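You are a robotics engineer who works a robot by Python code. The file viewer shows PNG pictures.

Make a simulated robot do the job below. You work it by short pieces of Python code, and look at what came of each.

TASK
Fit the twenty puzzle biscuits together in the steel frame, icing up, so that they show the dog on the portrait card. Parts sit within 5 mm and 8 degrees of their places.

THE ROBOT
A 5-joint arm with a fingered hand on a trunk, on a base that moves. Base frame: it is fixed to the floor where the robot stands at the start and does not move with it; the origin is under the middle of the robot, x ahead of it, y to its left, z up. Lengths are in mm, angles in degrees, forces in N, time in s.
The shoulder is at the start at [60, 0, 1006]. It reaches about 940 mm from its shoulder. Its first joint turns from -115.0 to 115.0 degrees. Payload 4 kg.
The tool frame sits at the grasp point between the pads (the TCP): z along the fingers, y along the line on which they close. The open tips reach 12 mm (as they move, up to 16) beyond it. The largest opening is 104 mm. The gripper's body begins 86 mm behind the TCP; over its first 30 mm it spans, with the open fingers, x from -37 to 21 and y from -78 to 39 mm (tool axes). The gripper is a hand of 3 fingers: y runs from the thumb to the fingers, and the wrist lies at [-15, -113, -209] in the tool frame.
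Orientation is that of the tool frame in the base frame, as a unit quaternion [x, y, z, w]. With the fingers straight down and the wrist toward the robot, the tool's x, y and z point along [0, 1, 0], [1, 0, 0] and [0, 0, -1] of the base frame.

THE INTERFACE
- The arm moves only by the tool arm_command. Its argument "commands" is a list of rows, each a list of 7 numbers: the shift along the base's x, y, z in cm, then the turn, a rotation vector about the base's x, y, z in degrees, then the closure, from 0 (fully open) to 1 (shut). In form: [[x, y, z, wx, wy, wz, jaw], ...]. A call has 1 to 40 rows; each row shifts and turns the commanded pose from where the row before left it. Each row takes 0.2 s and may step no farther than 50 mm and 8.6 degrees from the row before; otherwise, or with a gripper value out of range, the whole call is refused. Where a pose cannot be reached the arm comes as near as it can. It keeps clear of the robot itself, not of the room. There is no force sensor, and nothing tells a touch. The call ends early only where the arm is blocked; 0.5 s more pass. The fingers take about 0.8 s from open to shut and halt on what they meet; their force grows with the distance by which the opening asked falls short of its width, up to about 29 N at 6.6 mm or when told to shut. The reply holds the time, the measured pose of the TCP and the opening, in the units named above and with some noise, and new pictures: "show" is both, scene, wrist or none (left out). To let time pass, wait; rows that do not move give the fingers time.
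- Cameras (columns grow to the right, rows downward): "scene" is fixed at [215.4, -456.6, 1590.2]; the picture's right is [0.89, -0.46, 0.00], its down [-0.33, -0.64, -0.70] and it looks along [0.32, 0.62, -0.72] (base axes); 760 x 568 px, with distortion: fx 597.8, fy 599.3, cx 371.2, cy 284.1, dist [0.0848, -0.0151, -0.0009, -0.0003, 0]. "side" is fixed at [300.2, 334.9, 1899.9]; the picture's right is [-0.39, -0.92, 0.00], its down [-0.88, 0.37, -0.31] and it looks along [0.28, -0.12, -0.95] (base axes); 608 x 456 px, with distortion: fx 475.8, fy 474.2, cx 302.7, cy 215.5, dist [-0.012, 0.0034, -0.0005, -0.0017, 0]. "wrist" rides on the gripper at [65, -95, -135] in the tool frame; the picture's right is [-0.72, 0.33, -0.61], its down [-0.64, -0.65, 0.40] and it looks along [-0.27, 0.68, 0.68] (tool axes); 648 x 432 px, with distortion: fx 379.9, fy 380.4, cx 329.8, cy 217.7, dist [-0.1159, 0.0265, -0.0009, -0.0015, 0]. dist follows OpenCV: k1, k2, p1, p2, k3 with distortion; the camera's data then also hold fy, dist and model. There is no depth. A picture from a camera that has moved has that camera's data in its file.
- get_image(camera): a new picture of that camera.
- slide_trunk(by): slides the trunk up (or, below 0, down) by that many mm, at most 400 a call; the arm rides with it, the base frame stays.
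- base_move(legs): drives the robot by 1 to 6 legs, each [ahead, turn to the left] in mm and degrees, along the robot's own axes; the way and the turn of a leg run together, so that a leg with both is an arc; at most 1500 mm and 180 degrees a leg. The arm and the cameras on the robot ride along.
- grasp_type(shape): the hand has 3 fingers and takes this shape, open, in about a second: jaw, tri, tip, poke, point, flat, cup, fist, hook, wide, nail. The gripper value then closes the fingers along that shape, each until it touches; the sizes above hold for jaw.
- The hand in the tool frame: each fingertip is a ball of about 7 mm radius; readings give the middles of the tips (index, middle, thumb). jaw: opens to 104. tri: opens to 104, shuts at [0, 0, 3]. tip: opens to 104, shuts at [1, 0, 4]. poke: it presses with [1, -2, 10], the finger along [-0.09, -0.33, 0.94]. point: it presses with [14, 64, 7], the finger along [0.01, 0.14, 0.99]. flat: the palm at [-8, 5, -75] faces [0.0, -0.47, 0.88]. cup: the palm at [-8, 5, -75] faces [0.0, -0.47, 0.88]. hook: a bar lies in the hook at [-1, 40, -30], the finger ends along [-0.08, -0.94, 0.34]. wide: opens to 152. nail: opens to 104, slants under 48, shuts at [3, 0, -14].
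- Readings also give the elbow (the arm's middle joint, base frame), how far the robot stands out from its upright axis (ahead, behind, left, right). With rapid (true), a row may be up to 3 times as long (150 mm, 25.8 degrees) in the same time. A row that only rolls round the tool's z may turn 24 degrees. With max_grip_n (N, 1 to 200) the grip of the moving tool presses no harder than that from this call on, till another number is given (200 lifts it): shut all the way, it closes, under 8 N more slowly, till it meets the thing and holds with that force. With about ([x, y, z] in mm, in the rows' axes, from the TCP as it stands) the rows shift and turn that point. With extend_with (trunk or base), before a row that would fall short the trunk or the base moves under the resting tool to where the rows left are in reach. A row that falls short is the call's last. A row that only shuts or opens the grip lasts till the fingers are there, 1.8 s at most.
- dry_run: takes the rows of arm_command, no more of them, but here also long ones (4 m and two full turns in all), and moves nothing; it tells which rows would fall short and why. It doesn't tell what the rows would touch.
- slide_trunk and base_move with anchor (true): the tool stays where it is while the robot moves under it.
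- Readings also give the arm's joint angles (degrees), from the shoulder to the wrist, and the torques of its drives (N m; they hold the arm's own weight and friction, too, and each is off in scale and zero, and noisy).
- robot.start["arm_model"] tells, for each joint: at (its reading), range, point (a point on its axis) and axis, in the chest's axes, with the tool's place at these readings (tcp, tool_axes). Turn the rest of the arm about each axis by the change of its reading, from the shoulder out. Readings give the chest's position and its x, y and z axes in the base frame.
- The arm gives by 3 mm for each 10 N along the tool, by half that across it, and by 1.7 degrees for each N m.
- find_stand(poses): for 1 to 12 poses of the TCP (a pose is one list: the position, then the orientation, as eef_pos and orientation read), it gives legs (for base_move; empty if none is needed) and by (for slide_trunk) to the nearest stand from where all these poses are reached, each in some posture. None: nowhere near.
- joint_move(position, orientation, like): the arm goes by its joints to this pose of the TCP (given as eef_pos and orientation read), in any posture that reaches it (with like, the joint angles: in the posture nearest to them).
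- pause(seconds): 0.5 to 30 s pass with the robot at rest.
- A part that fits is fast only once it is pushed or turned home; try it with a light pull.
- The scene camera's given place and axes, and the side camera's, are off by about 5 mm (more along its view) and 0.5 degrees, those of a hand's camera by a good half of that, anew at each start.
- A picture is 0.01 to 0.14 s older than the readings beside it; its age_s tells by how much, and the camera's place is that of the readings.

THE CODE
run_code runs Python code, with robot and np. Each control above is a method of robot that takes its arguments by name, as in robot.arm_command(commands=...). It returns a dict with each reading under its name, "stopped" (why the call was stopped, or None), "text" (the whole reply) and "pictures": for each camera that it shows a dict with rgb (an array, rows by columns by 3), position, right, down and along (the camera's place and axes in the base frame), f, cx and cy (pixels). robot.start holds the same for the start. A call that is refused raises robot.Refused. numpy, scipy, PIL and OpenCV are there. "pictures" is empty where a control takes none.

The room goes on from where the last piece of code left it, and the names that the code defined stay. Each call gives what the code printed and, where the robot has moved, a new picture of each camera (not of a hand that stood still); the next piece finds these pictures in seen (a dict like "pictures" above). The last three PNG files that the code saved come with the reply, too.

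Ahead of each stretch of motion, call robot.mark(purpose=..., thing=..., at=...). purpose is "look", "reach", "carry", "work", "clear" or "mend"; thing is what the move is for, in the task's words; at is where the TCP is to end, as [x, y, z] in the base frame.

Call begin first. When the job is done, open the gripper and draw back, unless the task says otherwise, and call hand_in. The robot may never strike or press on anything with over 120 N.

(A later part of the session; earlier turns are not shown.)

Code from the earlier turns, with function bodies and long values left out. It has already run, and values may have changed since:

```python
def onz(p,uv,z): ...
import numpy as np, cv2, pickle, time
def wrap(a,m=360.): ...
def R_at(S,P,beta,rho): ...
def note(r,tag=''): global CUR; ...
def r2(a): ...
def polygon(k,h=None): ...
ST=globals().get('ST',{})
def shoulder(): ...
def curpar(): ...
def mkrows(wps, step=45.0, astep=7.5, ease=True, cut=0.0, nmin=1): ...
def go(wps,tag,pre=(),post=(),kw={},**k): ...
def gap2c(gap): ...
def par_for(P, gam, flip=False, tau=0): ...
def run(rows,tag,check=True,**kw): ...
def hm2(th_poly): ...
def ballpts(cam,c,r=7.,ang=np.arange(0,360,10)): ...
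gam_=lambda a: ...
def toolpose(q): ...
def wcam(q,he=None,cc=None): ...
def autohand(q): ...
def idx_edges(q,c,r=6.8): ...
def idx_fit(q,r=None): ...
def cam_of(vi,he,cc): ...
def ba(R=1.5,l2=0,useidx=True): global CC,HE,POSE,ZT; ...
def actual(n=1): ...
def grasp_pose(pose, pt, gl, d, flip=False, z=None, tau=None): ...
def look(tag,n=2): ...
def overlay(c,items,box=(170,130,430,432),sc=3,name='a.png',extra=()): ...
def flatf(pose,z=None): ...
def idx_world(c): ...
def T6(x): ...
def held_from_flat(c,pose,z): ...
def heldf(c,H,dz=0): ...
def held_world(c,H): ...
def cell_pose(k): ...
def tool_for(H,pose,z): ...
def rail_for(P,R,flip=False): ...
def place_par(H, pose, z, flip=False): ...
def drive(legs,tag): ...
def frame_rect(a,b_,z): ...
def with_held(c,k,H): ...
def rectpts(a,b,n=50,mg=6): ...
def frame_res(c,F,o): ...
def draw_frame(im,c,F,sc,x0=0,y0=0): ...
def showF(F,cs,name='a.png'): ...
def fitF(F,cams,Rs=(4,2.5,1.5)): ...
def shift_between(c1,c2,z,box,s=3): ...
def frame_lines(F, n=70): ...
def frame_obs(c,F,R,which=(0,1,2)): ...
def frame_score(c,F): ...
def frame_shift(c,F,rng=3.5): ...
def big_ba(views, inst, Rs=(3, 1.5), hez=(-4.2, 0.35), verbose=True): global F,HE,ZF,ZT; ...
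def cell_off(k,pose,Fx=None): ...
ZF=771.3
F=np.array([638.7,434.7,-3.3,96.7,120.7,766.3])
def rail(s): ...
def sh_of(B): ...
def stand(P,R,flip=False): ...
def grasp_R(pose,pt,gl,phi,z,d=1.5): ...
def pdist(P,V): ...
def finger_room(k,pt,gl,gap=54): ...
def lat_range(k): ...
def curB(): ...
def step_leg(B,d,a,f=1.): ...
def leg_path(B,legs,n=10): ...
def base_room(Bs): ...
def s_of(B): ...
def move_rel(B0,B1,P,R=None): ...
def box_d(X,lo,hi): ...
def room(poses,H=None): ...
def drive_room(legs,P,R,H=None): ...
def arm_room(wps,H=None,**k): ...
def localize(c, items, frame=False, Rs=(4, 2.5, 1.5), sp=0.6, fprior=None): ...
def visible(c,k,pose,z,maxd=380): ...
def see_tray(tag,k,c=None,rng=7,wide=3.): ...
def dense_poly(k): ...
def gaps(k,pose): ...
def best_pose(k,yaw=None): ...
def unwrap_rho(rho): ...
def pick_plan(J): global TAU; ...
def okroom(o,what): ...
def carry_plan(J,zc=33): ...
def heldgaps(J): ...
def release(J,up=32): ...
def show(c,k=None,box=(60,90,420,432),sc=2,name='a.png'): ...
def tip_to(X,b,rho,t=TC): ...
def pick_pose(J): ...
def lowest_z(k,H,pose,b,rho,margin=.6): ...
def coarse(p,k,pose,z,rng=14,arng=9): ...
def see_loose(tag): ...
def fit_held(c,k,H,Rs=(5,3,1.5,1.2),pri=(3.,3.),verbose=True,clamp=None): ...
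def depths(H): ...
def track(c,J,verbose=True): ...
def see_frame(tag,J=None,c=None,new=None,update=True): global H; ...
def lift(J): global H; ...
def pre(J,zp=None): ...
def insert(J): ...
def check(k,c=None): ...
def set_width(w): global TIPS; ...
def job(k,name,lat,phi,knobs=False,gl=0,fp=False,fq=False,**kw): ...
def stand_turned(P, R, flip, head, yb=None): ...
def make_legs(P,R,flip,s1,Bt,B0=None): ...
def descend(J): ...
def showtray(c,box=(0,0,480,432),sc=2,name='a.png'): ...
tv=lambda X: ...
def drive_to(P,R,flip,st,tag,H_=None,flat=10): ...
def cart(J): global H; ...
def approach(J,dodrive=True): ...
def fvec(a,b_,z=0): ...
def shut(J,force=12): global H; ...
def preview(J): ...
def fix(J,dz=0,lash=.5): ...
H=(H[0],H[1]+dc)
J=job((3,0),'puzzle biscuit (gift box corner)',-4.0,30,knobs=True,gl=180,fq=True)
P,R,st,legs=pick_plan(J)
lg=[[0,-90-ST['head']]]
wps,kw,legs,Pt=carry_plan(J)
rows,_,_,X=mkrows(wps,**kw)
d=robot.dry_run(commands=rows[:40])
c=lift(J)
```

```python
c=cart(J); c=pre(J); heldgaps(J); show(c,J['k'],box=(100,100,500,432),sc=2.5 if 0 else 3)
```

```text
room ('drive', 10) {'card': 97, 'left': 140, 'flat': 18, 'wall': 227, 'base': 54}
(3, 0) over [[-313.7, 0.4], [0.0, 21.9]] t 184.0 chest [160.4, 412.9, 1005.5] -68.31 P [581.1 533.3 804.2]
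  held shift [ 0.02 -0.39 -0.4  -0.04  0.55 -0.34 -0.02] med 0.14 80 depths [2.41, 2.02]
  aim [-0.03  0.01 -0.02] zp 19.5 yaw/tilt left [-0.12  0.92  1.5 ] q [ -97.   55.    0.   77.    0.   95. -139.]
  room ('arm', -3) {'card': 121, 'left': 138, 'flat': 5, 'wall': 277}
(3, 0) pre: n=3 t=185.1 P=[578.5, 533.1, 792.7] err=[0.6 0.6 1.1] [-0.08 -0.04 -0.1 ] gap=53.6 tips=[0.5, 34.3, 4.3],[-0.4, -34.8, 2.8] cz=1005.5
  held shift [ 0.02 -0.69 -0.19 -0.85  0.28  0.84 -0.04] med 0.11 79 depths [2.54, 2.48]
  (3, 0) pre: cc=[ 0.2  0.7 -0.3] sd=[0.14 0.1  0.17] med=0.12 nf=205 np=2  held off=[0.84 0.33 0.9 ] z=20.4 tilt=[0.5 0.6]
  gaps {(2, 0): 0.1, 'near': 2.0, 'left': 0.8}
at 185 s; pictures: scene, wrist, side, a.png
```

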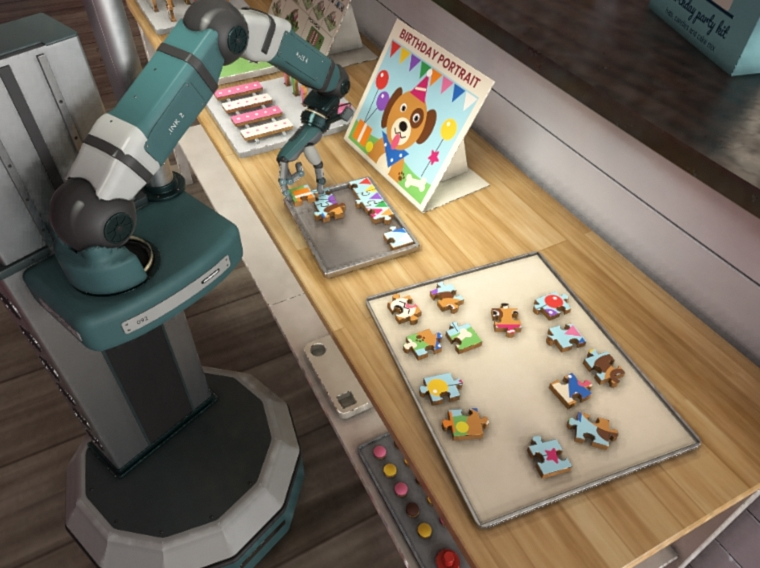

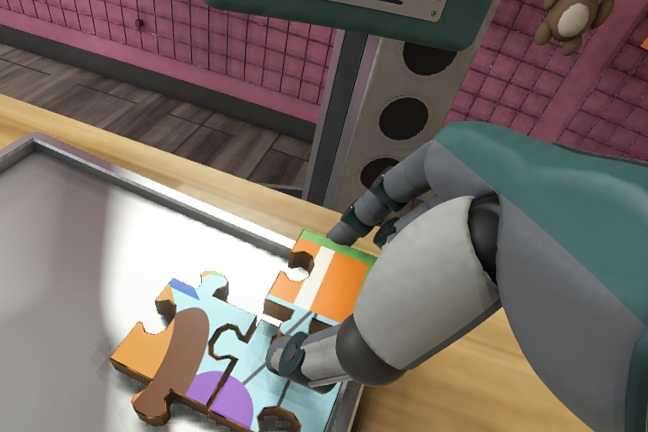

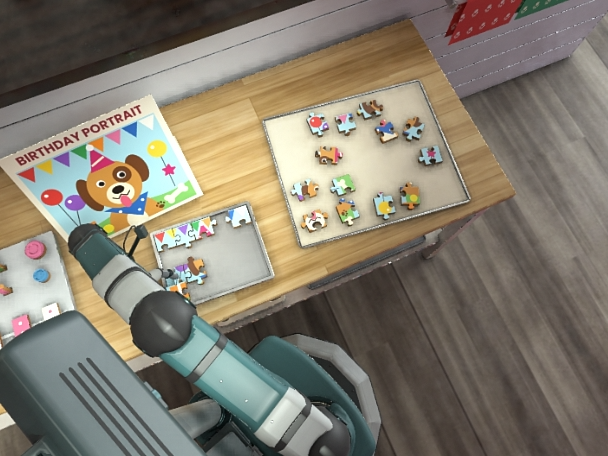

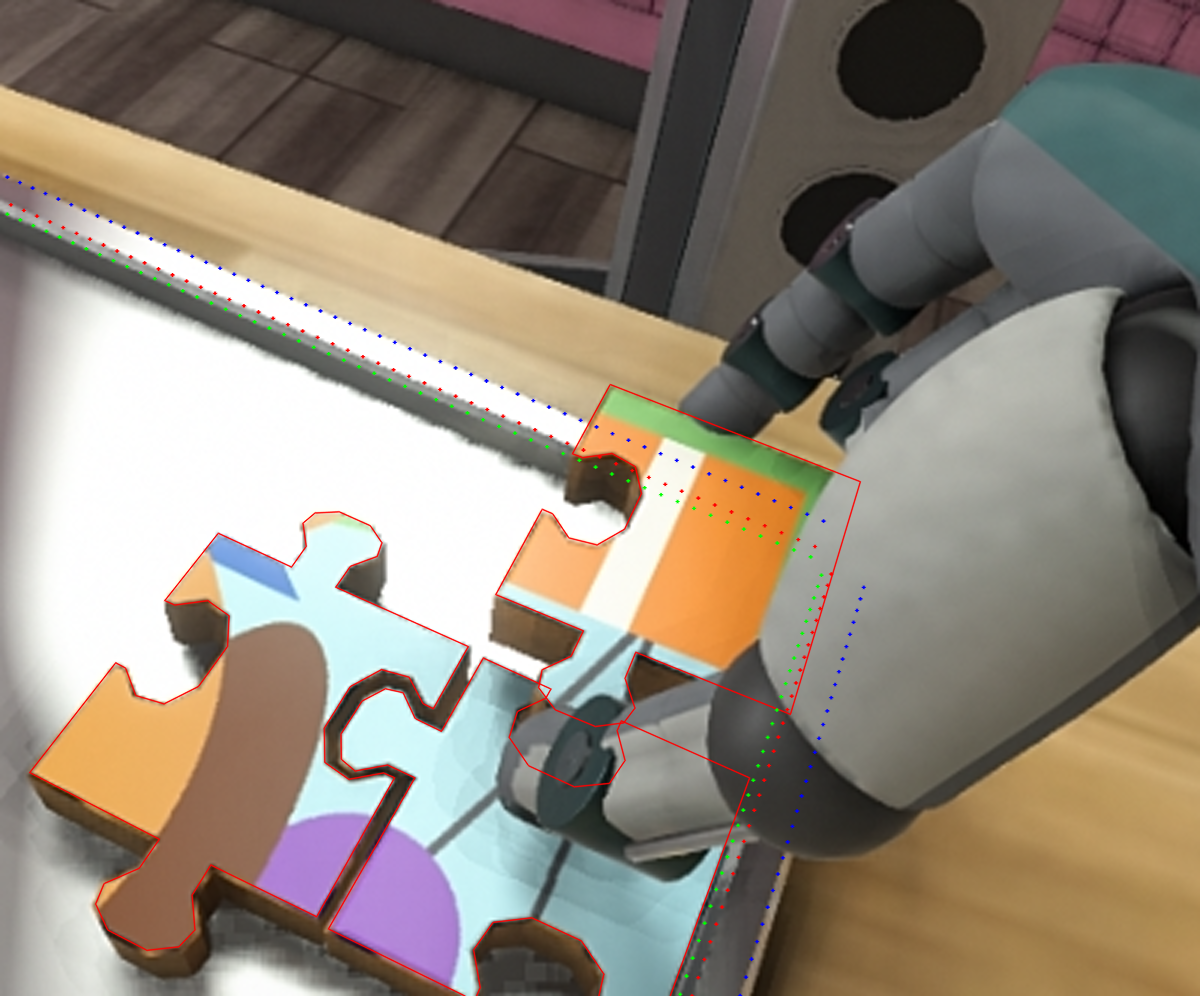

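```python
J['margin']=.7
insert(J); show(J['c'],J['k'],box=(160,180,440,432),sc=4)
```

```text
insert by [-1.09 -0.38 -6.77] to top 13.5
(3, 0) in: n=3 t=185.9 P=[576.1, 532.1, 786.3] err=[-1.6 -0.6  0.8] [ 0.06  0.14 -0.  ] gap=53.4 tips=[0.5, 34.3, 4.3],[1.0, -34.6, 2.6] cz=1005.5
  held shift [ 0.02 -0.81 -0.22 -1.17 -0.12  0.07 -0.04] med 0.16 78 depths [2.36, 2.76]
  (3, 0) in: cc=[ 0.4  0.2 -0.4] sd=[0.14 0.11 0.17] med=0.12 nf=197 np=2  held off=[-0.24 -0.19 -0.86] z=12.9 tilt=[-0.5 -0.6]
  dtq [-0.14  0.02  0.17  0.22  0.03 -0.04  0.05]
  gaps {(2, 0): 1.2, 'near': 0.9, 'left': 1.3}
at 186 s; pictures: scene, wrist, side, a.png
```

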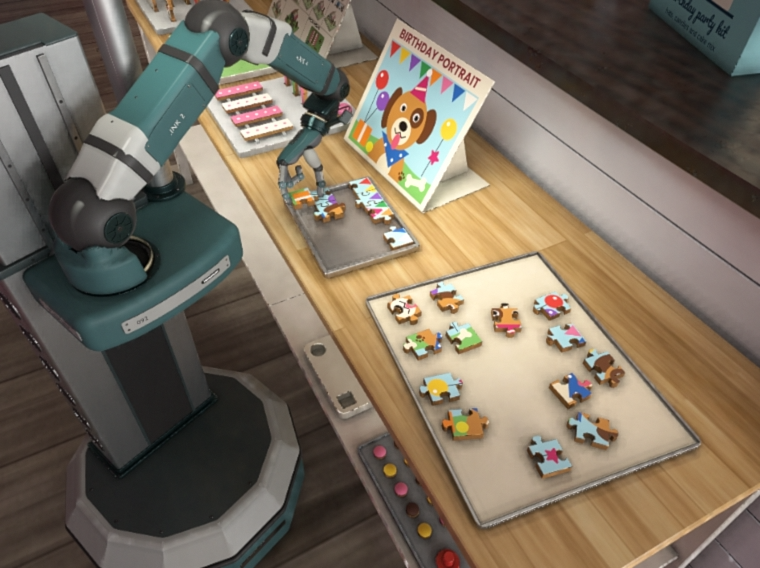

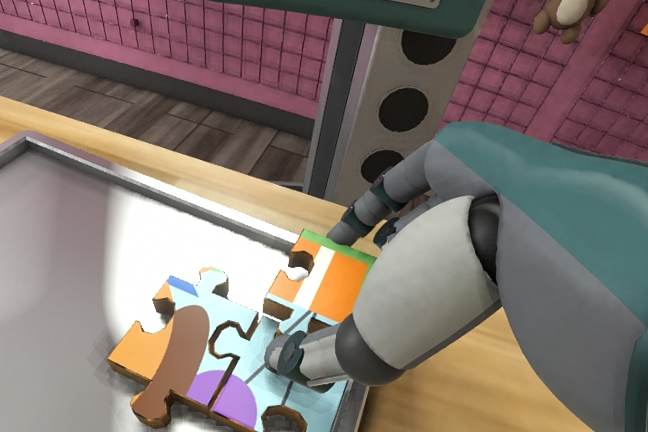

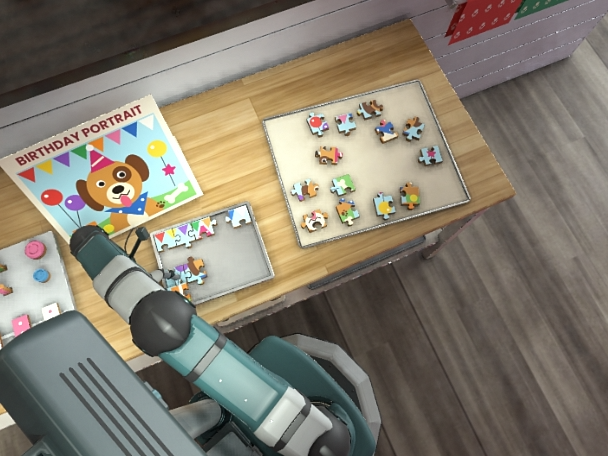

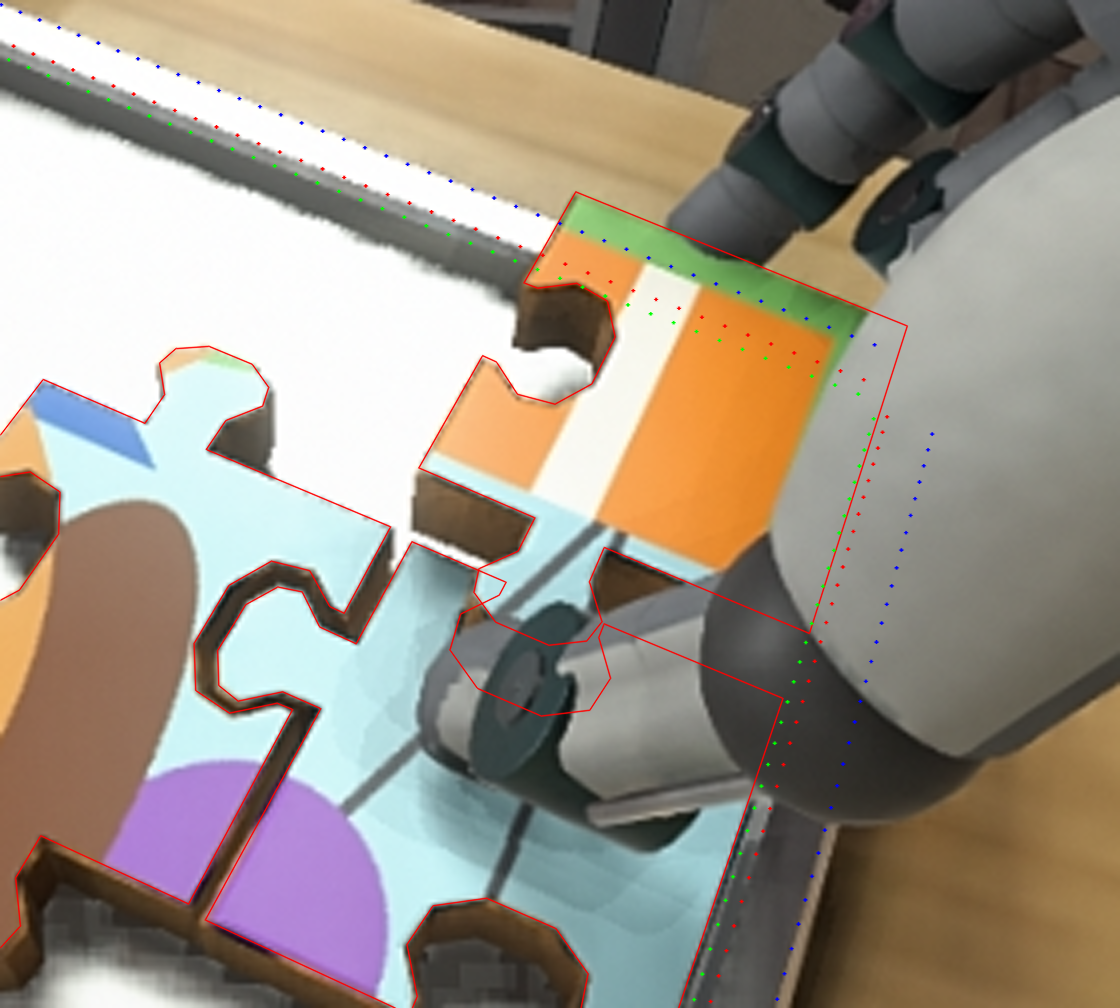

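```python
c=release(J); show(c,None,box=(100,150,460,432),sc=3)
```

```text
(3, 0) up: n=4 t=188.0 P=[576.9, 532.3, 817.7] err=[-0.7 -0.4  0.7] [ 0.13 -0.1   0.06] gap=84.4 tips=[0.0, 49.2, 3.7],[0.2, -50.3, 2.8] cz=1005.5
  (3, 0) seated: cc=[-0.1  0.7 -0.4] sd=[0.15 0.12 0.19] med=0.11 nf=175 np=3 
  SEATED (3, 0) off [-0.73 -1.65  1.46] dz 0.5 tilt [-0.1  1.2] med 0.15 gaps {(2, 0): 0.8, 'near': 0.2, 'left': 2.5}
at 188 s; pictures: scene, wrist, side, a.png
```

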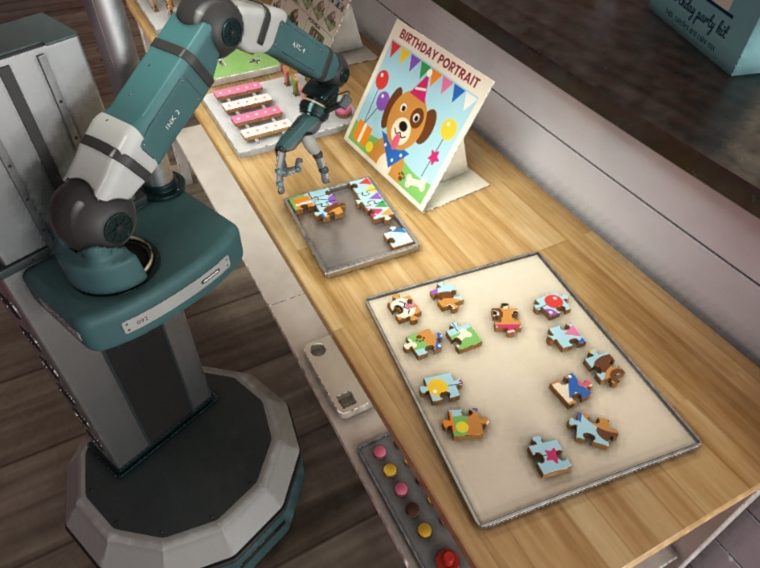

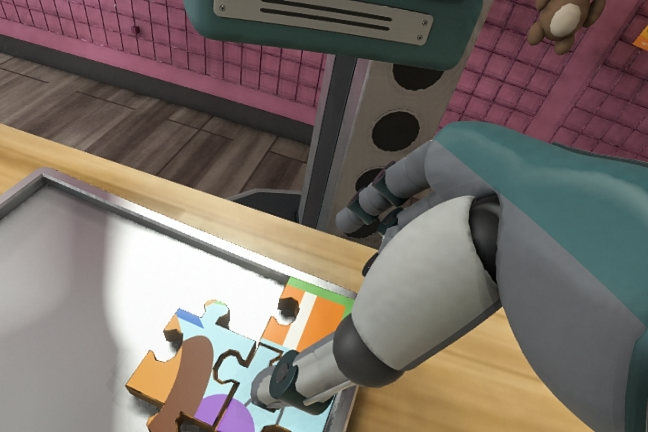

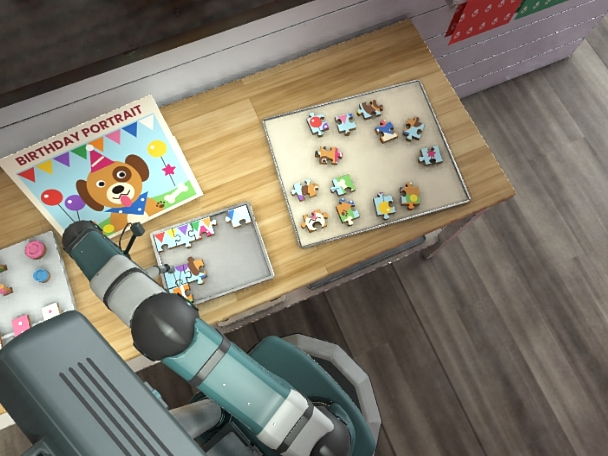

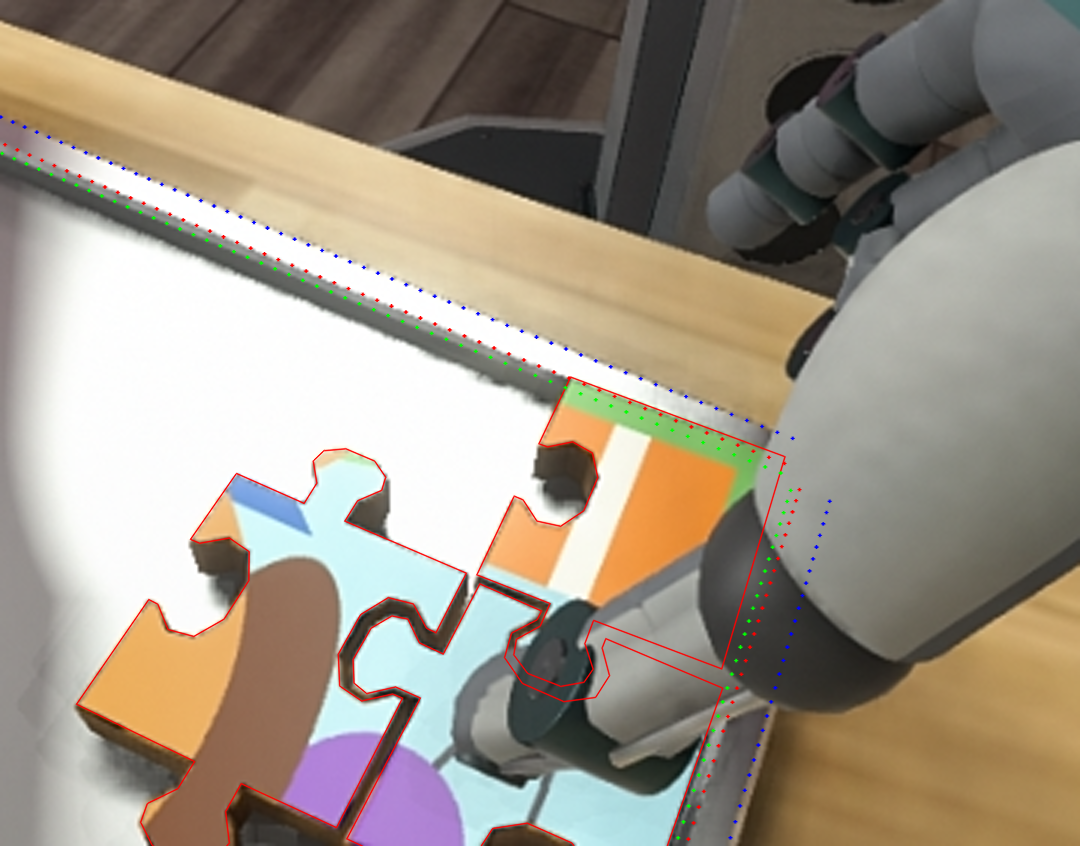

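```python
for lat in(-17,):
  for phi in(6,8,10,14,20,25,30):
    J=job((2,2),'puzzle biscuit (muzzle)',lat,phi,gl=0,fp=True,rgap=56.)
    try: print(lat,phi,end=' ');preview(J)
    except Exception as e: print('fail',repr(e))
print(lat_range((2,2)),curB(),curpar()); print(polygon((2,2)).round(1).tolist())
```

```text
-17 6 fail TypeError("'NoneType' object is not subscriptable")
-17 8 (2, 2) room [73.  22.5] [4.5 4.5] pick [160. 190. -88.] [ -97.   53.    0.   79.    0.   87. -167.] place [160. 401. -90.] [-97.  23.   0. 135.   0. -17.  13.] legs [[0.0, -22.0], [223.0, 2.0]] {'card': 110, 'left': 150, 'flat': 35, 'wall': 230, 'base': 50}
-17 10 (2, 2) room [73.  22.5] [4.5 4.5] pick [160. 172. -85.] [ -97.   53.    0.   78.    0.   87. -164.] place [160. 380. -88.] [-97.  23.   0. 135.   0. -17.  16.] legs [[0.0, -22.0], [241.0, -0.0], [0.0, 5.0]] {'card': 110, 'left': 150, 'flat': 35, 'wall': 233, 'base': 54}
-17 14 (2, 2) room [73.  22.5] [4.5 4.5] pick [160. 136. -80.] [ -97.   55.    0.   76.    0.   89. -158.] place [160. 338. -83.] [-97.  24.   0. 135.   0. -19.  22.] legs [[0.0, -22.0], [277.0, -0.0], [0.0, 10.0]] {'card': 110, 'left': 150, 'flat': 35, 'wall': 233, 'base': 54}
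-17 20 (2, 2) room [73.  22.5] [4.5 4.5] pick [160.  85. -74.] [ -97.   59.    0.   70.    0.   94. -149.] place [160. 278. -76.] [-97.  26.   0. 134.   0. -22.  31.] legs [[0.0, -22.0], [328.0, -0.0], [0.0, 16.0]] {'card': 110, 'left': 150, 'flat': 35, 'wall': 233, 'base': 54}
-17 25 (2, 2) room [73.  22.5] [4.5 4.5] pick [160.  44. -69.] [ -97.   63.    0.   62.    0.   99. -143.] place [160. 231. -71.] [-97.  28.   0. 133.   0. -25.  37.] legs [[0.0, -22.0], [369.0, -0.0], [0.0, 21.0]] {'card': 110, 'left': 150, 'flat': 35, 'wall': 233, 'base': 54}
-17 30 (2, 2) room [73.  22.5] [4.5 4.5] pick [160.   5. -65.] [ -97.   69.    0.   52.    0.  106. -137.] place [160. 187. -67.] [-97.  30.   0. 131.   0. -28.  43.] legs [[0.0, -22.0], [408.0, -0.0], [0.0, 25.0]] {'card': 110, 'left': 150, 'flat': 35, 'wall': 233, 'base': 54}
(-14.0, 11.5) [160.45  412.85  -68.309] (np.float64(28.61487543210825), np.float64(-46.05394887605781), np.float64(-137.25081116102388))
[[23.0, -23.0], [23.0, -3.6], [21.2, -3.6], [17.2, -6.6], [12.8, -5.9], [10.0, -1.3], [10.0, 6.3], [12.8, 10.9], [17.2, 11.6], [21.2, 8.6], [23.0, 8.6], [23.0, 23.0], [1.6, 23.0], [1.7, 27.5], [4.6, 31.2], [3.9, 33.9], [0.5, 36.0], [-5.5, 36.0], [-8.9, 33.9], [-9.6, 31.2], [-6.6, 27.5], [-6.6, 23.0], [-23.0, 23.0], [-23.0, 1.1], [-21.2, 1.2], [-17.2, 4.2], [-12.8, 3.4], [-10.0, -1.2], [-10.0, -8.8], [-12.8, -13.4], [-17.2, -14.2], [-21.2, -11.2], [-23.0, -11.1], [-23.0, -23.0], [-4.1, -23.0], [-4.2, -27.5], [-7.0, -31.2], [-6.4, -33.9], [-3.0, -36.0], [3.0, -36.0], [6.4, -33.9], [7.0, -31.2], [4.2, -27.5], [4.1, -23.0]]
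at 188 s; pictures: none, as the robot has not moved
```

```python
J=job((2,2),'puzzle biscuit (muzzle)',-15.8,7.7,gl=0,fp=True,rgap=56.)
preview(J); c=approach(J); showtray(c)
```

```text
(2, 2) room [71.8 22.4] [4.5 4.5] pick [160. 191. -88.] [ -97.   53.    0.   79.    0.   87. -168.] place [160. 406. -90.] [-97.  23.   0. 135.   0. -17.  12.] legs [[0.0, -22.0], [221.0, 2.0]] {'card': 110, 'left': 150, 'flat': 35, 'wall': 231, 'base': 51}
  room ('drive', 15) {'card': 110, 'left': 150, 'flat': 35, 'wall': 231, 'base': 51}
(2, 2) stand [[0.0, -22.0], [221.4, 1.9]] t 190.9 chest [162.5, 191.4, 1005.9] -88.34 P [595.4 160.4 817.5]
  phi 7.7 th 9.1 q [ -97.   53.    0.   79.    0.   86. -168.]
  room ('arm', 3) {'card': 200, 'left': 525, 'flat': 5, 'wall': 233}
(2, 2) hover: n=6 t=192.5 P=[619.4, 181.6, 789.1] err=[-0.9 -0.5  0.7] [-0.09 -0.14 -0.03] gap=54.3 tips=[0.0, 34.6, 4.0],[0.4, -34.7, 3.2] cz=1005.9
  (2, 2) hover: cc=[ 0.2  0.3 -0.1] sd=[0.25 0.24 0.22] med=0.18 n=83/3 moved=[-0.16  0.09 -0.45] TCP=[620.4 181.5 789.1]
at 192 s; pictures: scene, wrist, side, a.png
```

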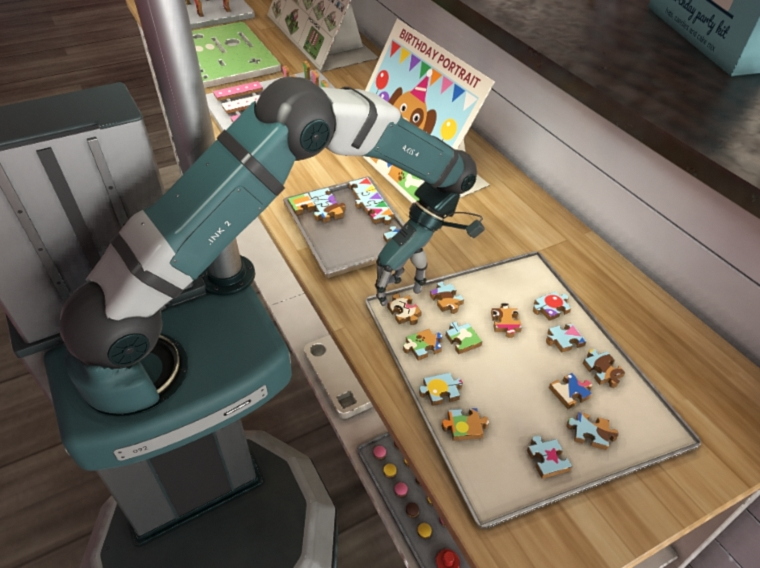

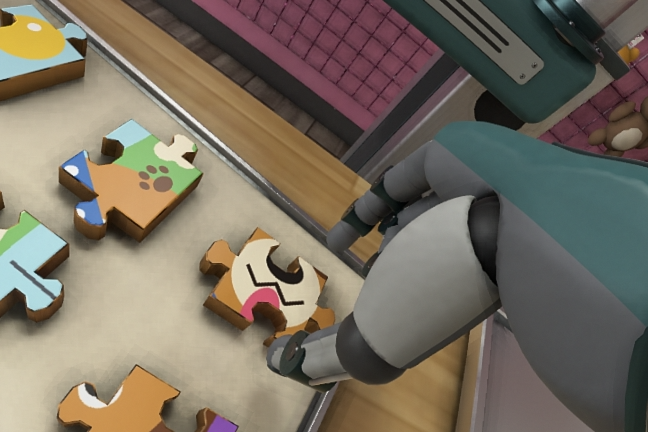

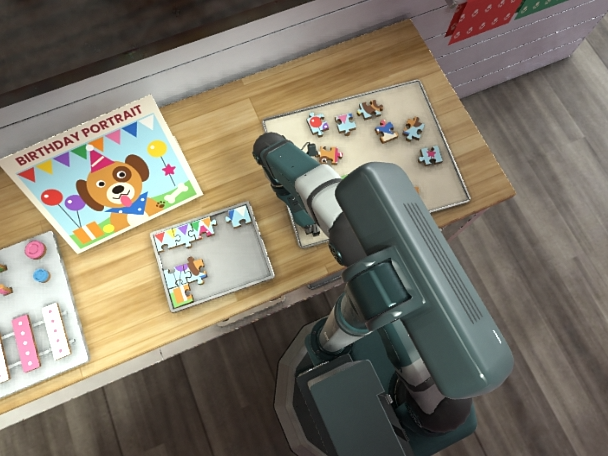

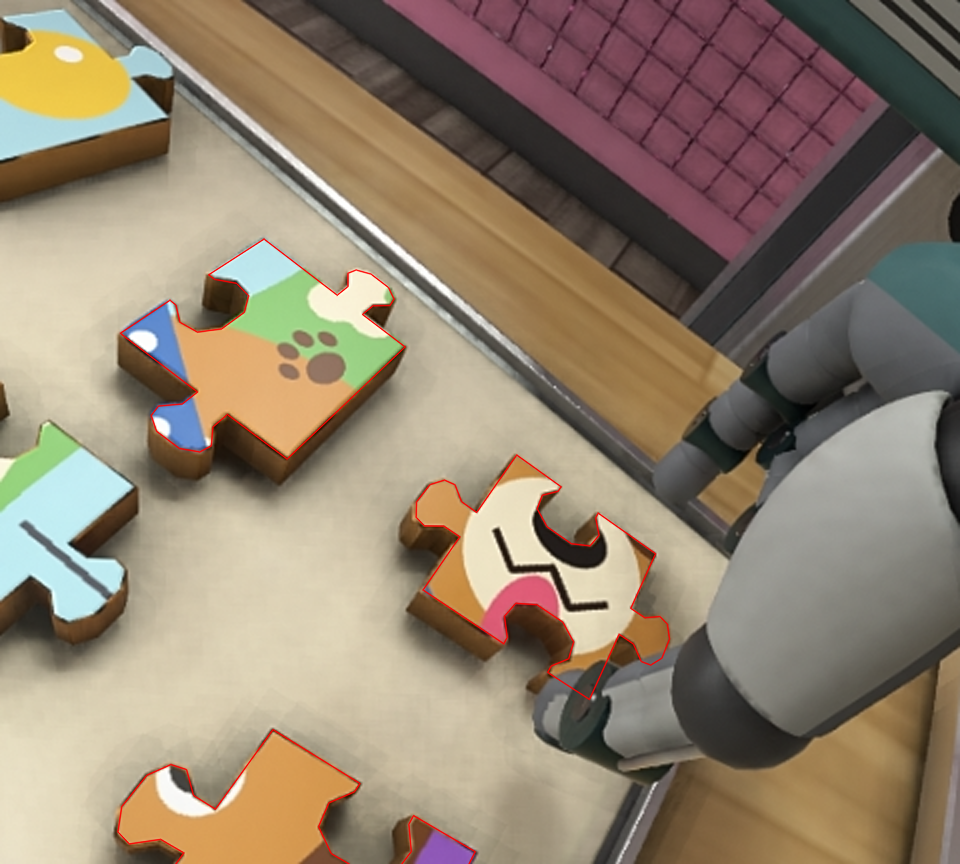

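```python
pts=np.array([onz(c,np.array(u)/2.,762.) for u in[(400,275),(600,440),(720,535),(650,790),(610,860)]]);print(pts.round(0))
P=pick_pose(J)[0];print(P)
if P[0]-35-13>pts[:3,0].max() and P[1]+10<pts[3:,1].min():
    c=descend(J); c=shut(J); overlay(c,[(J['k'],heldf(c,H))],box=(160,180,440,432),sc=3)
```

```text
[[[563.  87. 762.]]

 [[570. 162. 762.]]

 [[574. 208. 762.]]

 [[653. 213. 762.]]

 [[671. 210. 762.]]]
[620.233 182.182 767.432]
at 192 s; pictures: none, as the robot has not moved
```

```python
c=descend(J); c=shut(J); overlay(c,[(J['k'],heldf(c,H))],box=(160,180,440,432),sc=3)
wps,kw,legs,Pt=carry_plan(J); rows,_,_,X=mkrows(wps,**kw); print(len(rows)); print(X.round(0)[::3])
```

```text
(2, 2) down: n=4 t=193.6 P=[620.3, 182.3, 767.0] err=[ 0.1  0.1 -0.4] [-0.06  0.08  0.08] gap=54.0 tips=[0.0, 34.6, 4.0],[0.4, -34.7, 3.2] cz=1005.9
  (2, 2) down: cc=[-0.  -0.1  0.1] sd=[0.24 0.23 0.18] med=0.19 n=84/3 moved=[0.18 0.32 0.29] TCP=[620.7 182.2 767.5]
  left [-0.4   0.26 -0.11] dtq [-0.66 -1.17  0.17  0.25  0.   -0.1   0.04]
(2, 2) shut: n=2 t=195.1 P=[620.1, 182.3, 767.0] err=[-0.6  0.1 -0.5] [-0.06  0.09  0.24] gap=40.1 tips=[0.6, 27.0, 3.8],[-0.7, -29.3, 3.3] cz=1005.9
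  (2, 2) shut: cc=[ 0.  -0.3  0. ] sd=[0.25 0.23 0.19] med=0.21 n=77/3 moved=[ 0.14 -0.79  1.28] TCP=[620.5 182.  767.3]
  held shift [-0.04  0.07  0.02 -0.11 -0.17  0.02 -0.11] med 0.14 150 depths [3.59, 3.8]
  pinch middle in tool [ 0.8  0.5 -0. ]
  carry f 1 legs [[-219.7, -1.5]] to [159.1 410.8 -89.9] {'card': 201, 'left': 487, 'flat': 5, 'wall': 241} {'card': 146, 'left': 300, 'flat': 20, 'wall': 354, 'base': 51}
26
[[ 621.  182.  789.  -38. -166.    1.]
 [ 620.  185.  826.  -28. -143.    1.]
 [ 619.  189.  839.  -18. -120.    1.]
 [ 618.  193.  851.   -9.  -97.    1.]
 [ 618.  198.  861.    1.  -75.    1.]
 [ 617.  202.  851.   10.  -53.    1.]
 [ 616.  206.  841.   20.  -32.    1.]
 [ 615.  211.  831.   29.  -10.    1.]
 [ 615.  213.  808.   38.   11.    1.]]
at 195 s; pictures: scene, wrist, side, a.png
```

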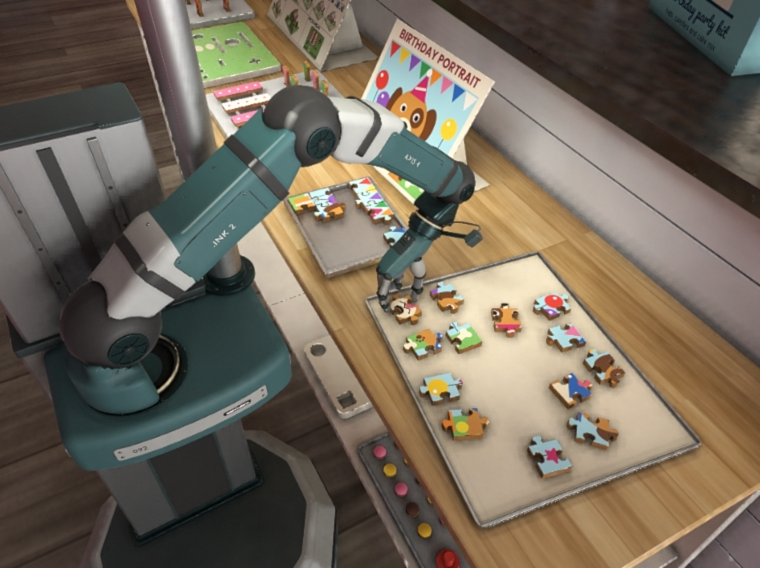

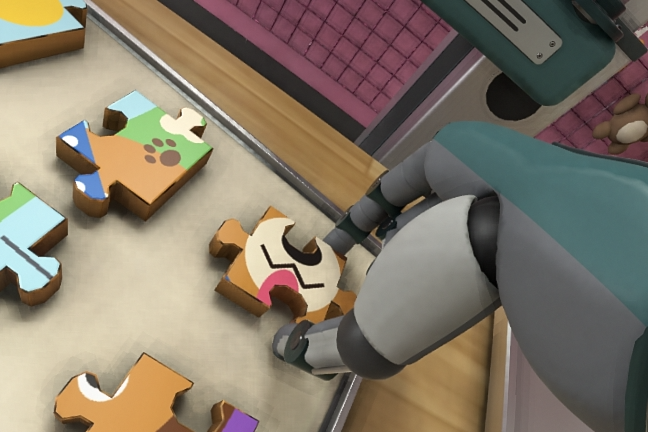

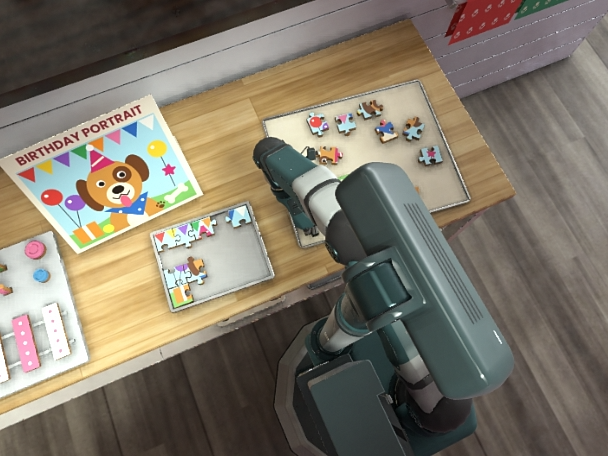

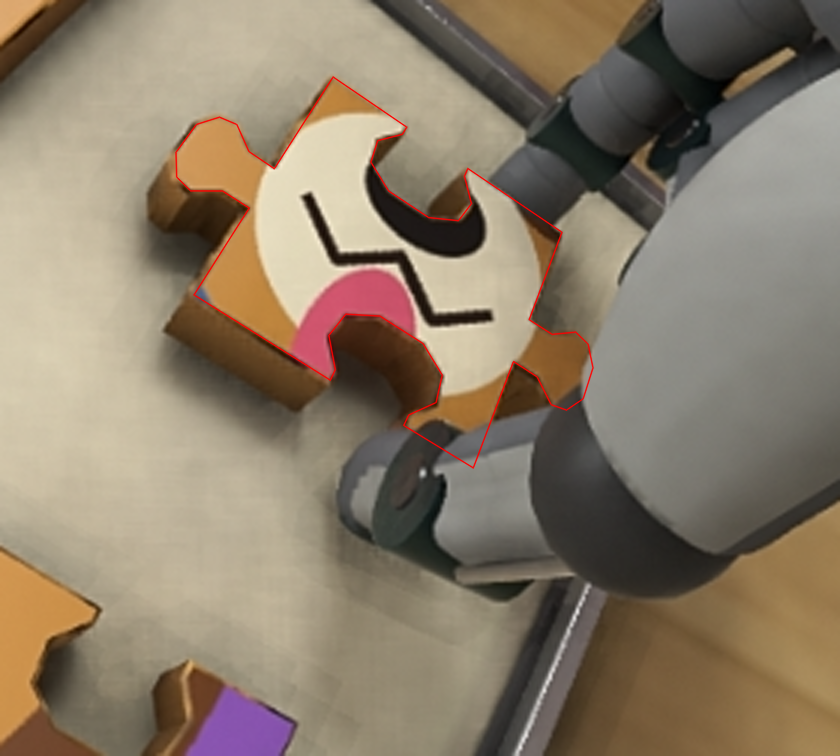

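```python
c=lift(J); c=cart(J); c=pre(J); heldgaps(J); show(c,J['k'],box=(100,100,460,432),sc=3)
```

```text
carry f 1 legs [[-219.7, -1.5]] to [159.1 410.8 -89.9] {'card': 201, 'left': 487, 'flat': 5, 'wall': 241} {'card': 146, 'left': 300, 'flat': 20, 'wall': 354, 'base': 51}
(2, 2) lift: n=26 t=200.8 P=[612.8, 211.5, 803.8] err=[-2.1 -1.1 -0.4] [-0.02 -0.17  0.25] gap=39.6 tips=[0.3, 27.0, 3.7],[1.1, -29.6, 2.9] cz=1005.9
  held shift [ 0.    0.22  0.36 -1.62  0.97 -1.36 -0.06] med 0.13 147 depths [3.97, 5.12]
  room ('drive', 10) {'card': 151, 'left': 316, 'flat': 19, 'wall': 356, 'base': 51}
(2, 2) over [[-193.1, 0.1]] t 202.7 chest [157.9, 383.3, 1005.6] -88.28 P [607.  405.5 803.6]
  held shift [-0.   -0.15 -0.05 -1.66  0.46 -0.5  -0.06] med 0.16 150 depths [3.81, 4.44]
  aim [-0.73 -0.32  0.53] zp 17.5 yaw/tilt left [0.01 0.04 0.2 ] q [-97.  23.   0. 135.   0. -17.  16.]
  room ('arm', -3) {'card': 140, 'left': 301, 'flat': 4, 'wall': 358}
(2, 2) pre: n=4 t=203.8 P=[611.0, 420.9, 789.5] err=[-0.5  1.   1.3] [-0.08 -0.01  0.11] gap=39.6 tips=[0.3, 27.0, 3.7],[-0.5, -29.4, 3.1] cz=1005.6
  held shift [-0.01 -0.09 -0.12 -1.78  0.46 -0.45 -0.11] med 0.14 152 depths [3.77, 4.4]
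  (2, 2) pre: cc=[ 0.1 -0.1  0. ] sd=[0.07 0.09 0.08] med=0.12 nf=258 np=6  held off=[-1.03  0.11  0.84] z=18.0 tilt=[0.1 0.1]
  gaps {(2, 1): 0.8}
at 204 s; pictures: scene, wrist, side, a.png
```

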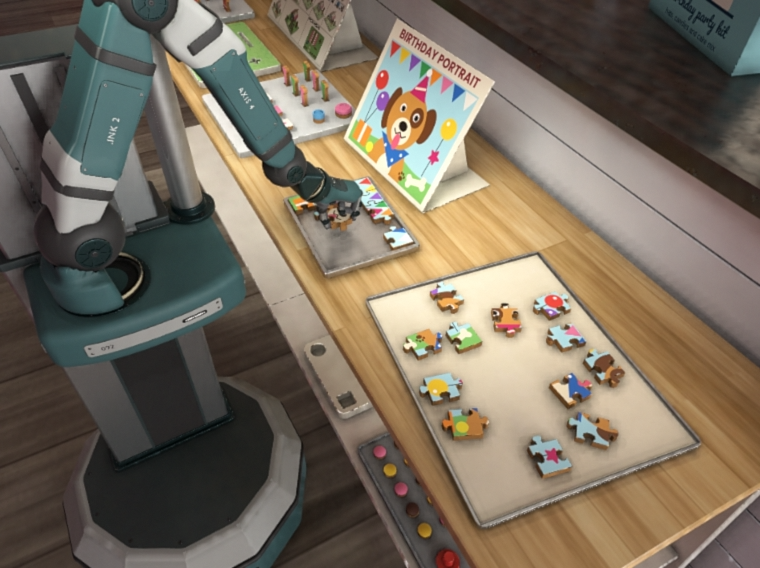

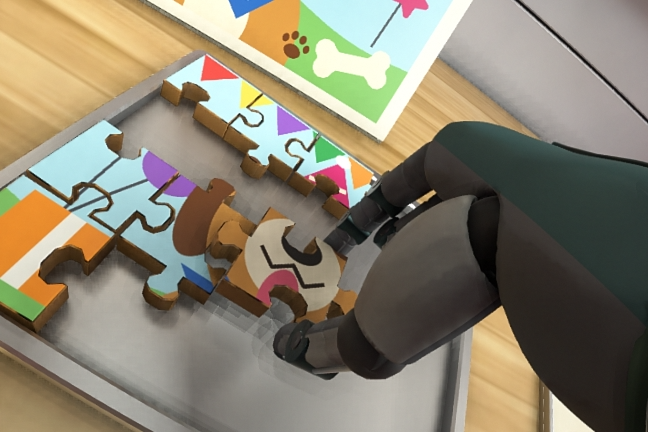

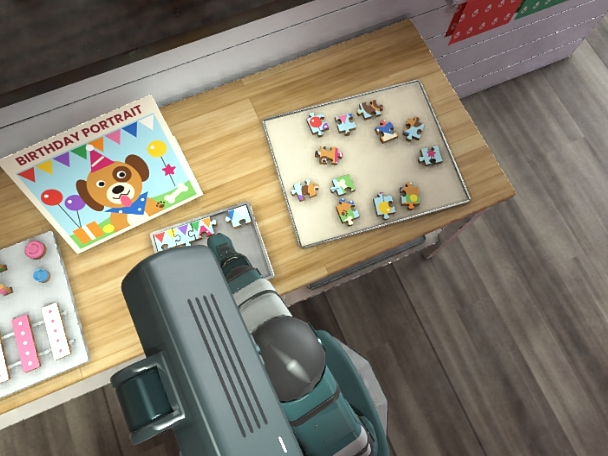

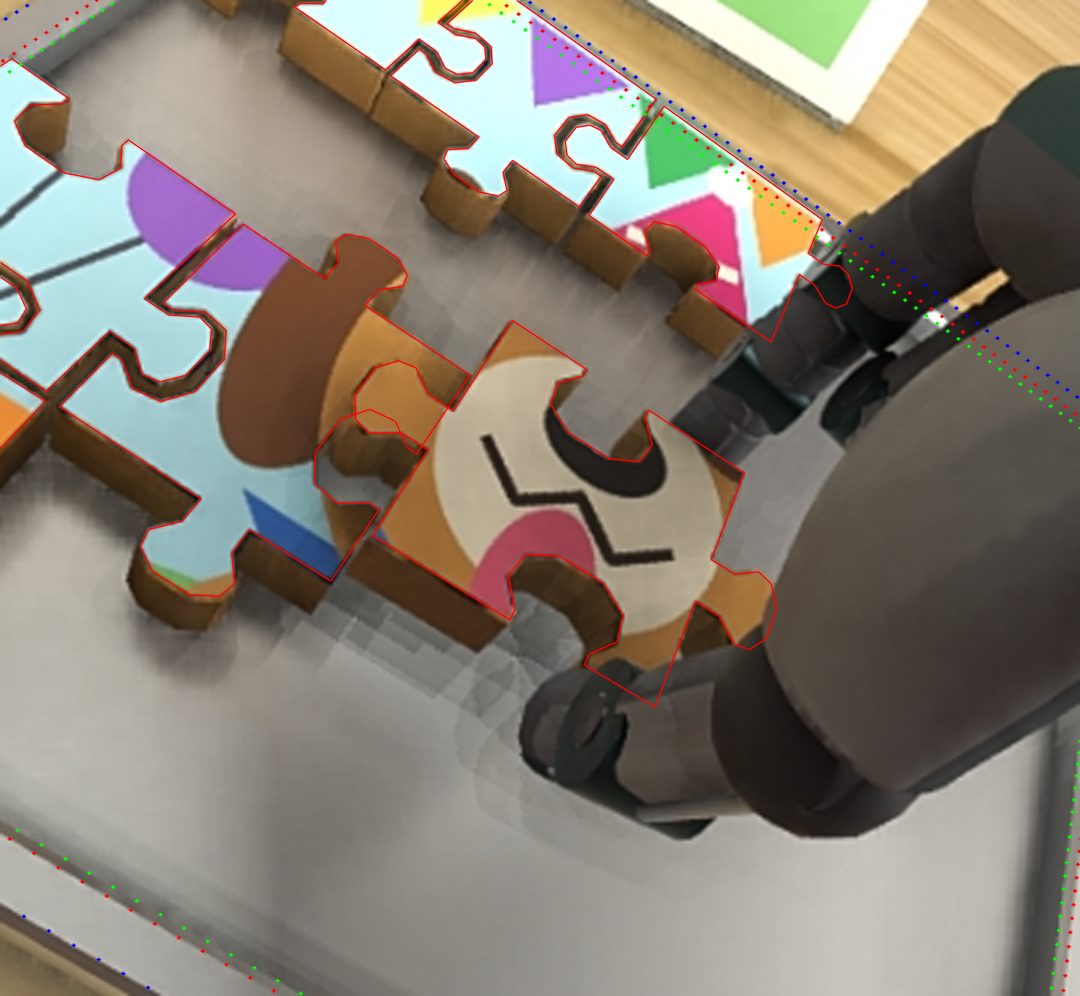

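```python
src='''
def insert(J):
    k=J['k'];tp=best_pose(k)+np.r_[r2(F[2])@np.array(J.get('lead',(0,0)),float),0];Cw,e=held_world(J['c'],H);_,b,rho=curpar()
    if abs(wrap(e[0]-tp[2]))>.7: _,b,rho,_=place_par(H,tp,ZF+9,J['fq']);rho=unwrap_rho(rho)
    z=lowest_z(k,H,tp,b,rho,J.get('margin',.7));S=shoulder();P=ST['P'].copy();dR=J['c']['tR']@ST['R'].T
    for i in range(3): P=np.r_[tp[:2],z]-dR@R_at(S,P,b,rho)@H[1]
    d=P-ST['P'];print('  insert by',d.round(2),'to top',round(z-ZF,1));wps=[(ST['P']+d*[1,1,.25],b,rho,1),(P,b,rho,1)]
    if 'end' in J: wps=[wps[0],(ST['P']+d*[1,1,.65],b,rho,1),(P+fvec(*J['end']),b,rho,1)]
    go(wps,f'{k} in',step=5,cut=2);see_frame(f'{k} in',J);J['tp']=tp;J['z']=z
    print('  dtq',(np.array(CUR['joint torques'])-J['tq']).round(2));return heldgaps(J)
'''
open('lib26.py','w').write(src);exec(src)
J['end']=(.8,.5);J['margin']=.4
insert(J); show(J['c'],J['k'],box=(100,100,460,432),sc=3)
```

```text
insert by [  0.39  -0.41 -15.91] to top 2.1
(2, 2) in: n=5 t=205.0 P=[613.0, 420.6, 774.1] err=[0.5 0.3 1.2] [-0.08 -0.01  0.08] gap=39.6 tips=[0.3, 27.0, 3.7],[-0.5, -29.4, 3.1] cz=1005.6
  held shift [-0.02 -0.13 -0.08 -1.66  0.48 -0.44 -0.11] med 0.1 152 depths [3.76, 4.42]
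  (2, 2) in: cc=[-0.5 -0.3 -0.5] sd=[0.07 0.09 0.07] med=0.11 nf=245 np=5  held off=[0.37 0.01 0.78] z=2.3 tilt=[0.  0.2]
  dtq [-0.33 -0.34 -0.19 -0.38  0.   -0.01  0.03]
  gaps {(2, 1): 0.7}
at 205 s; pictures: scene, wrist, side, a.png
```

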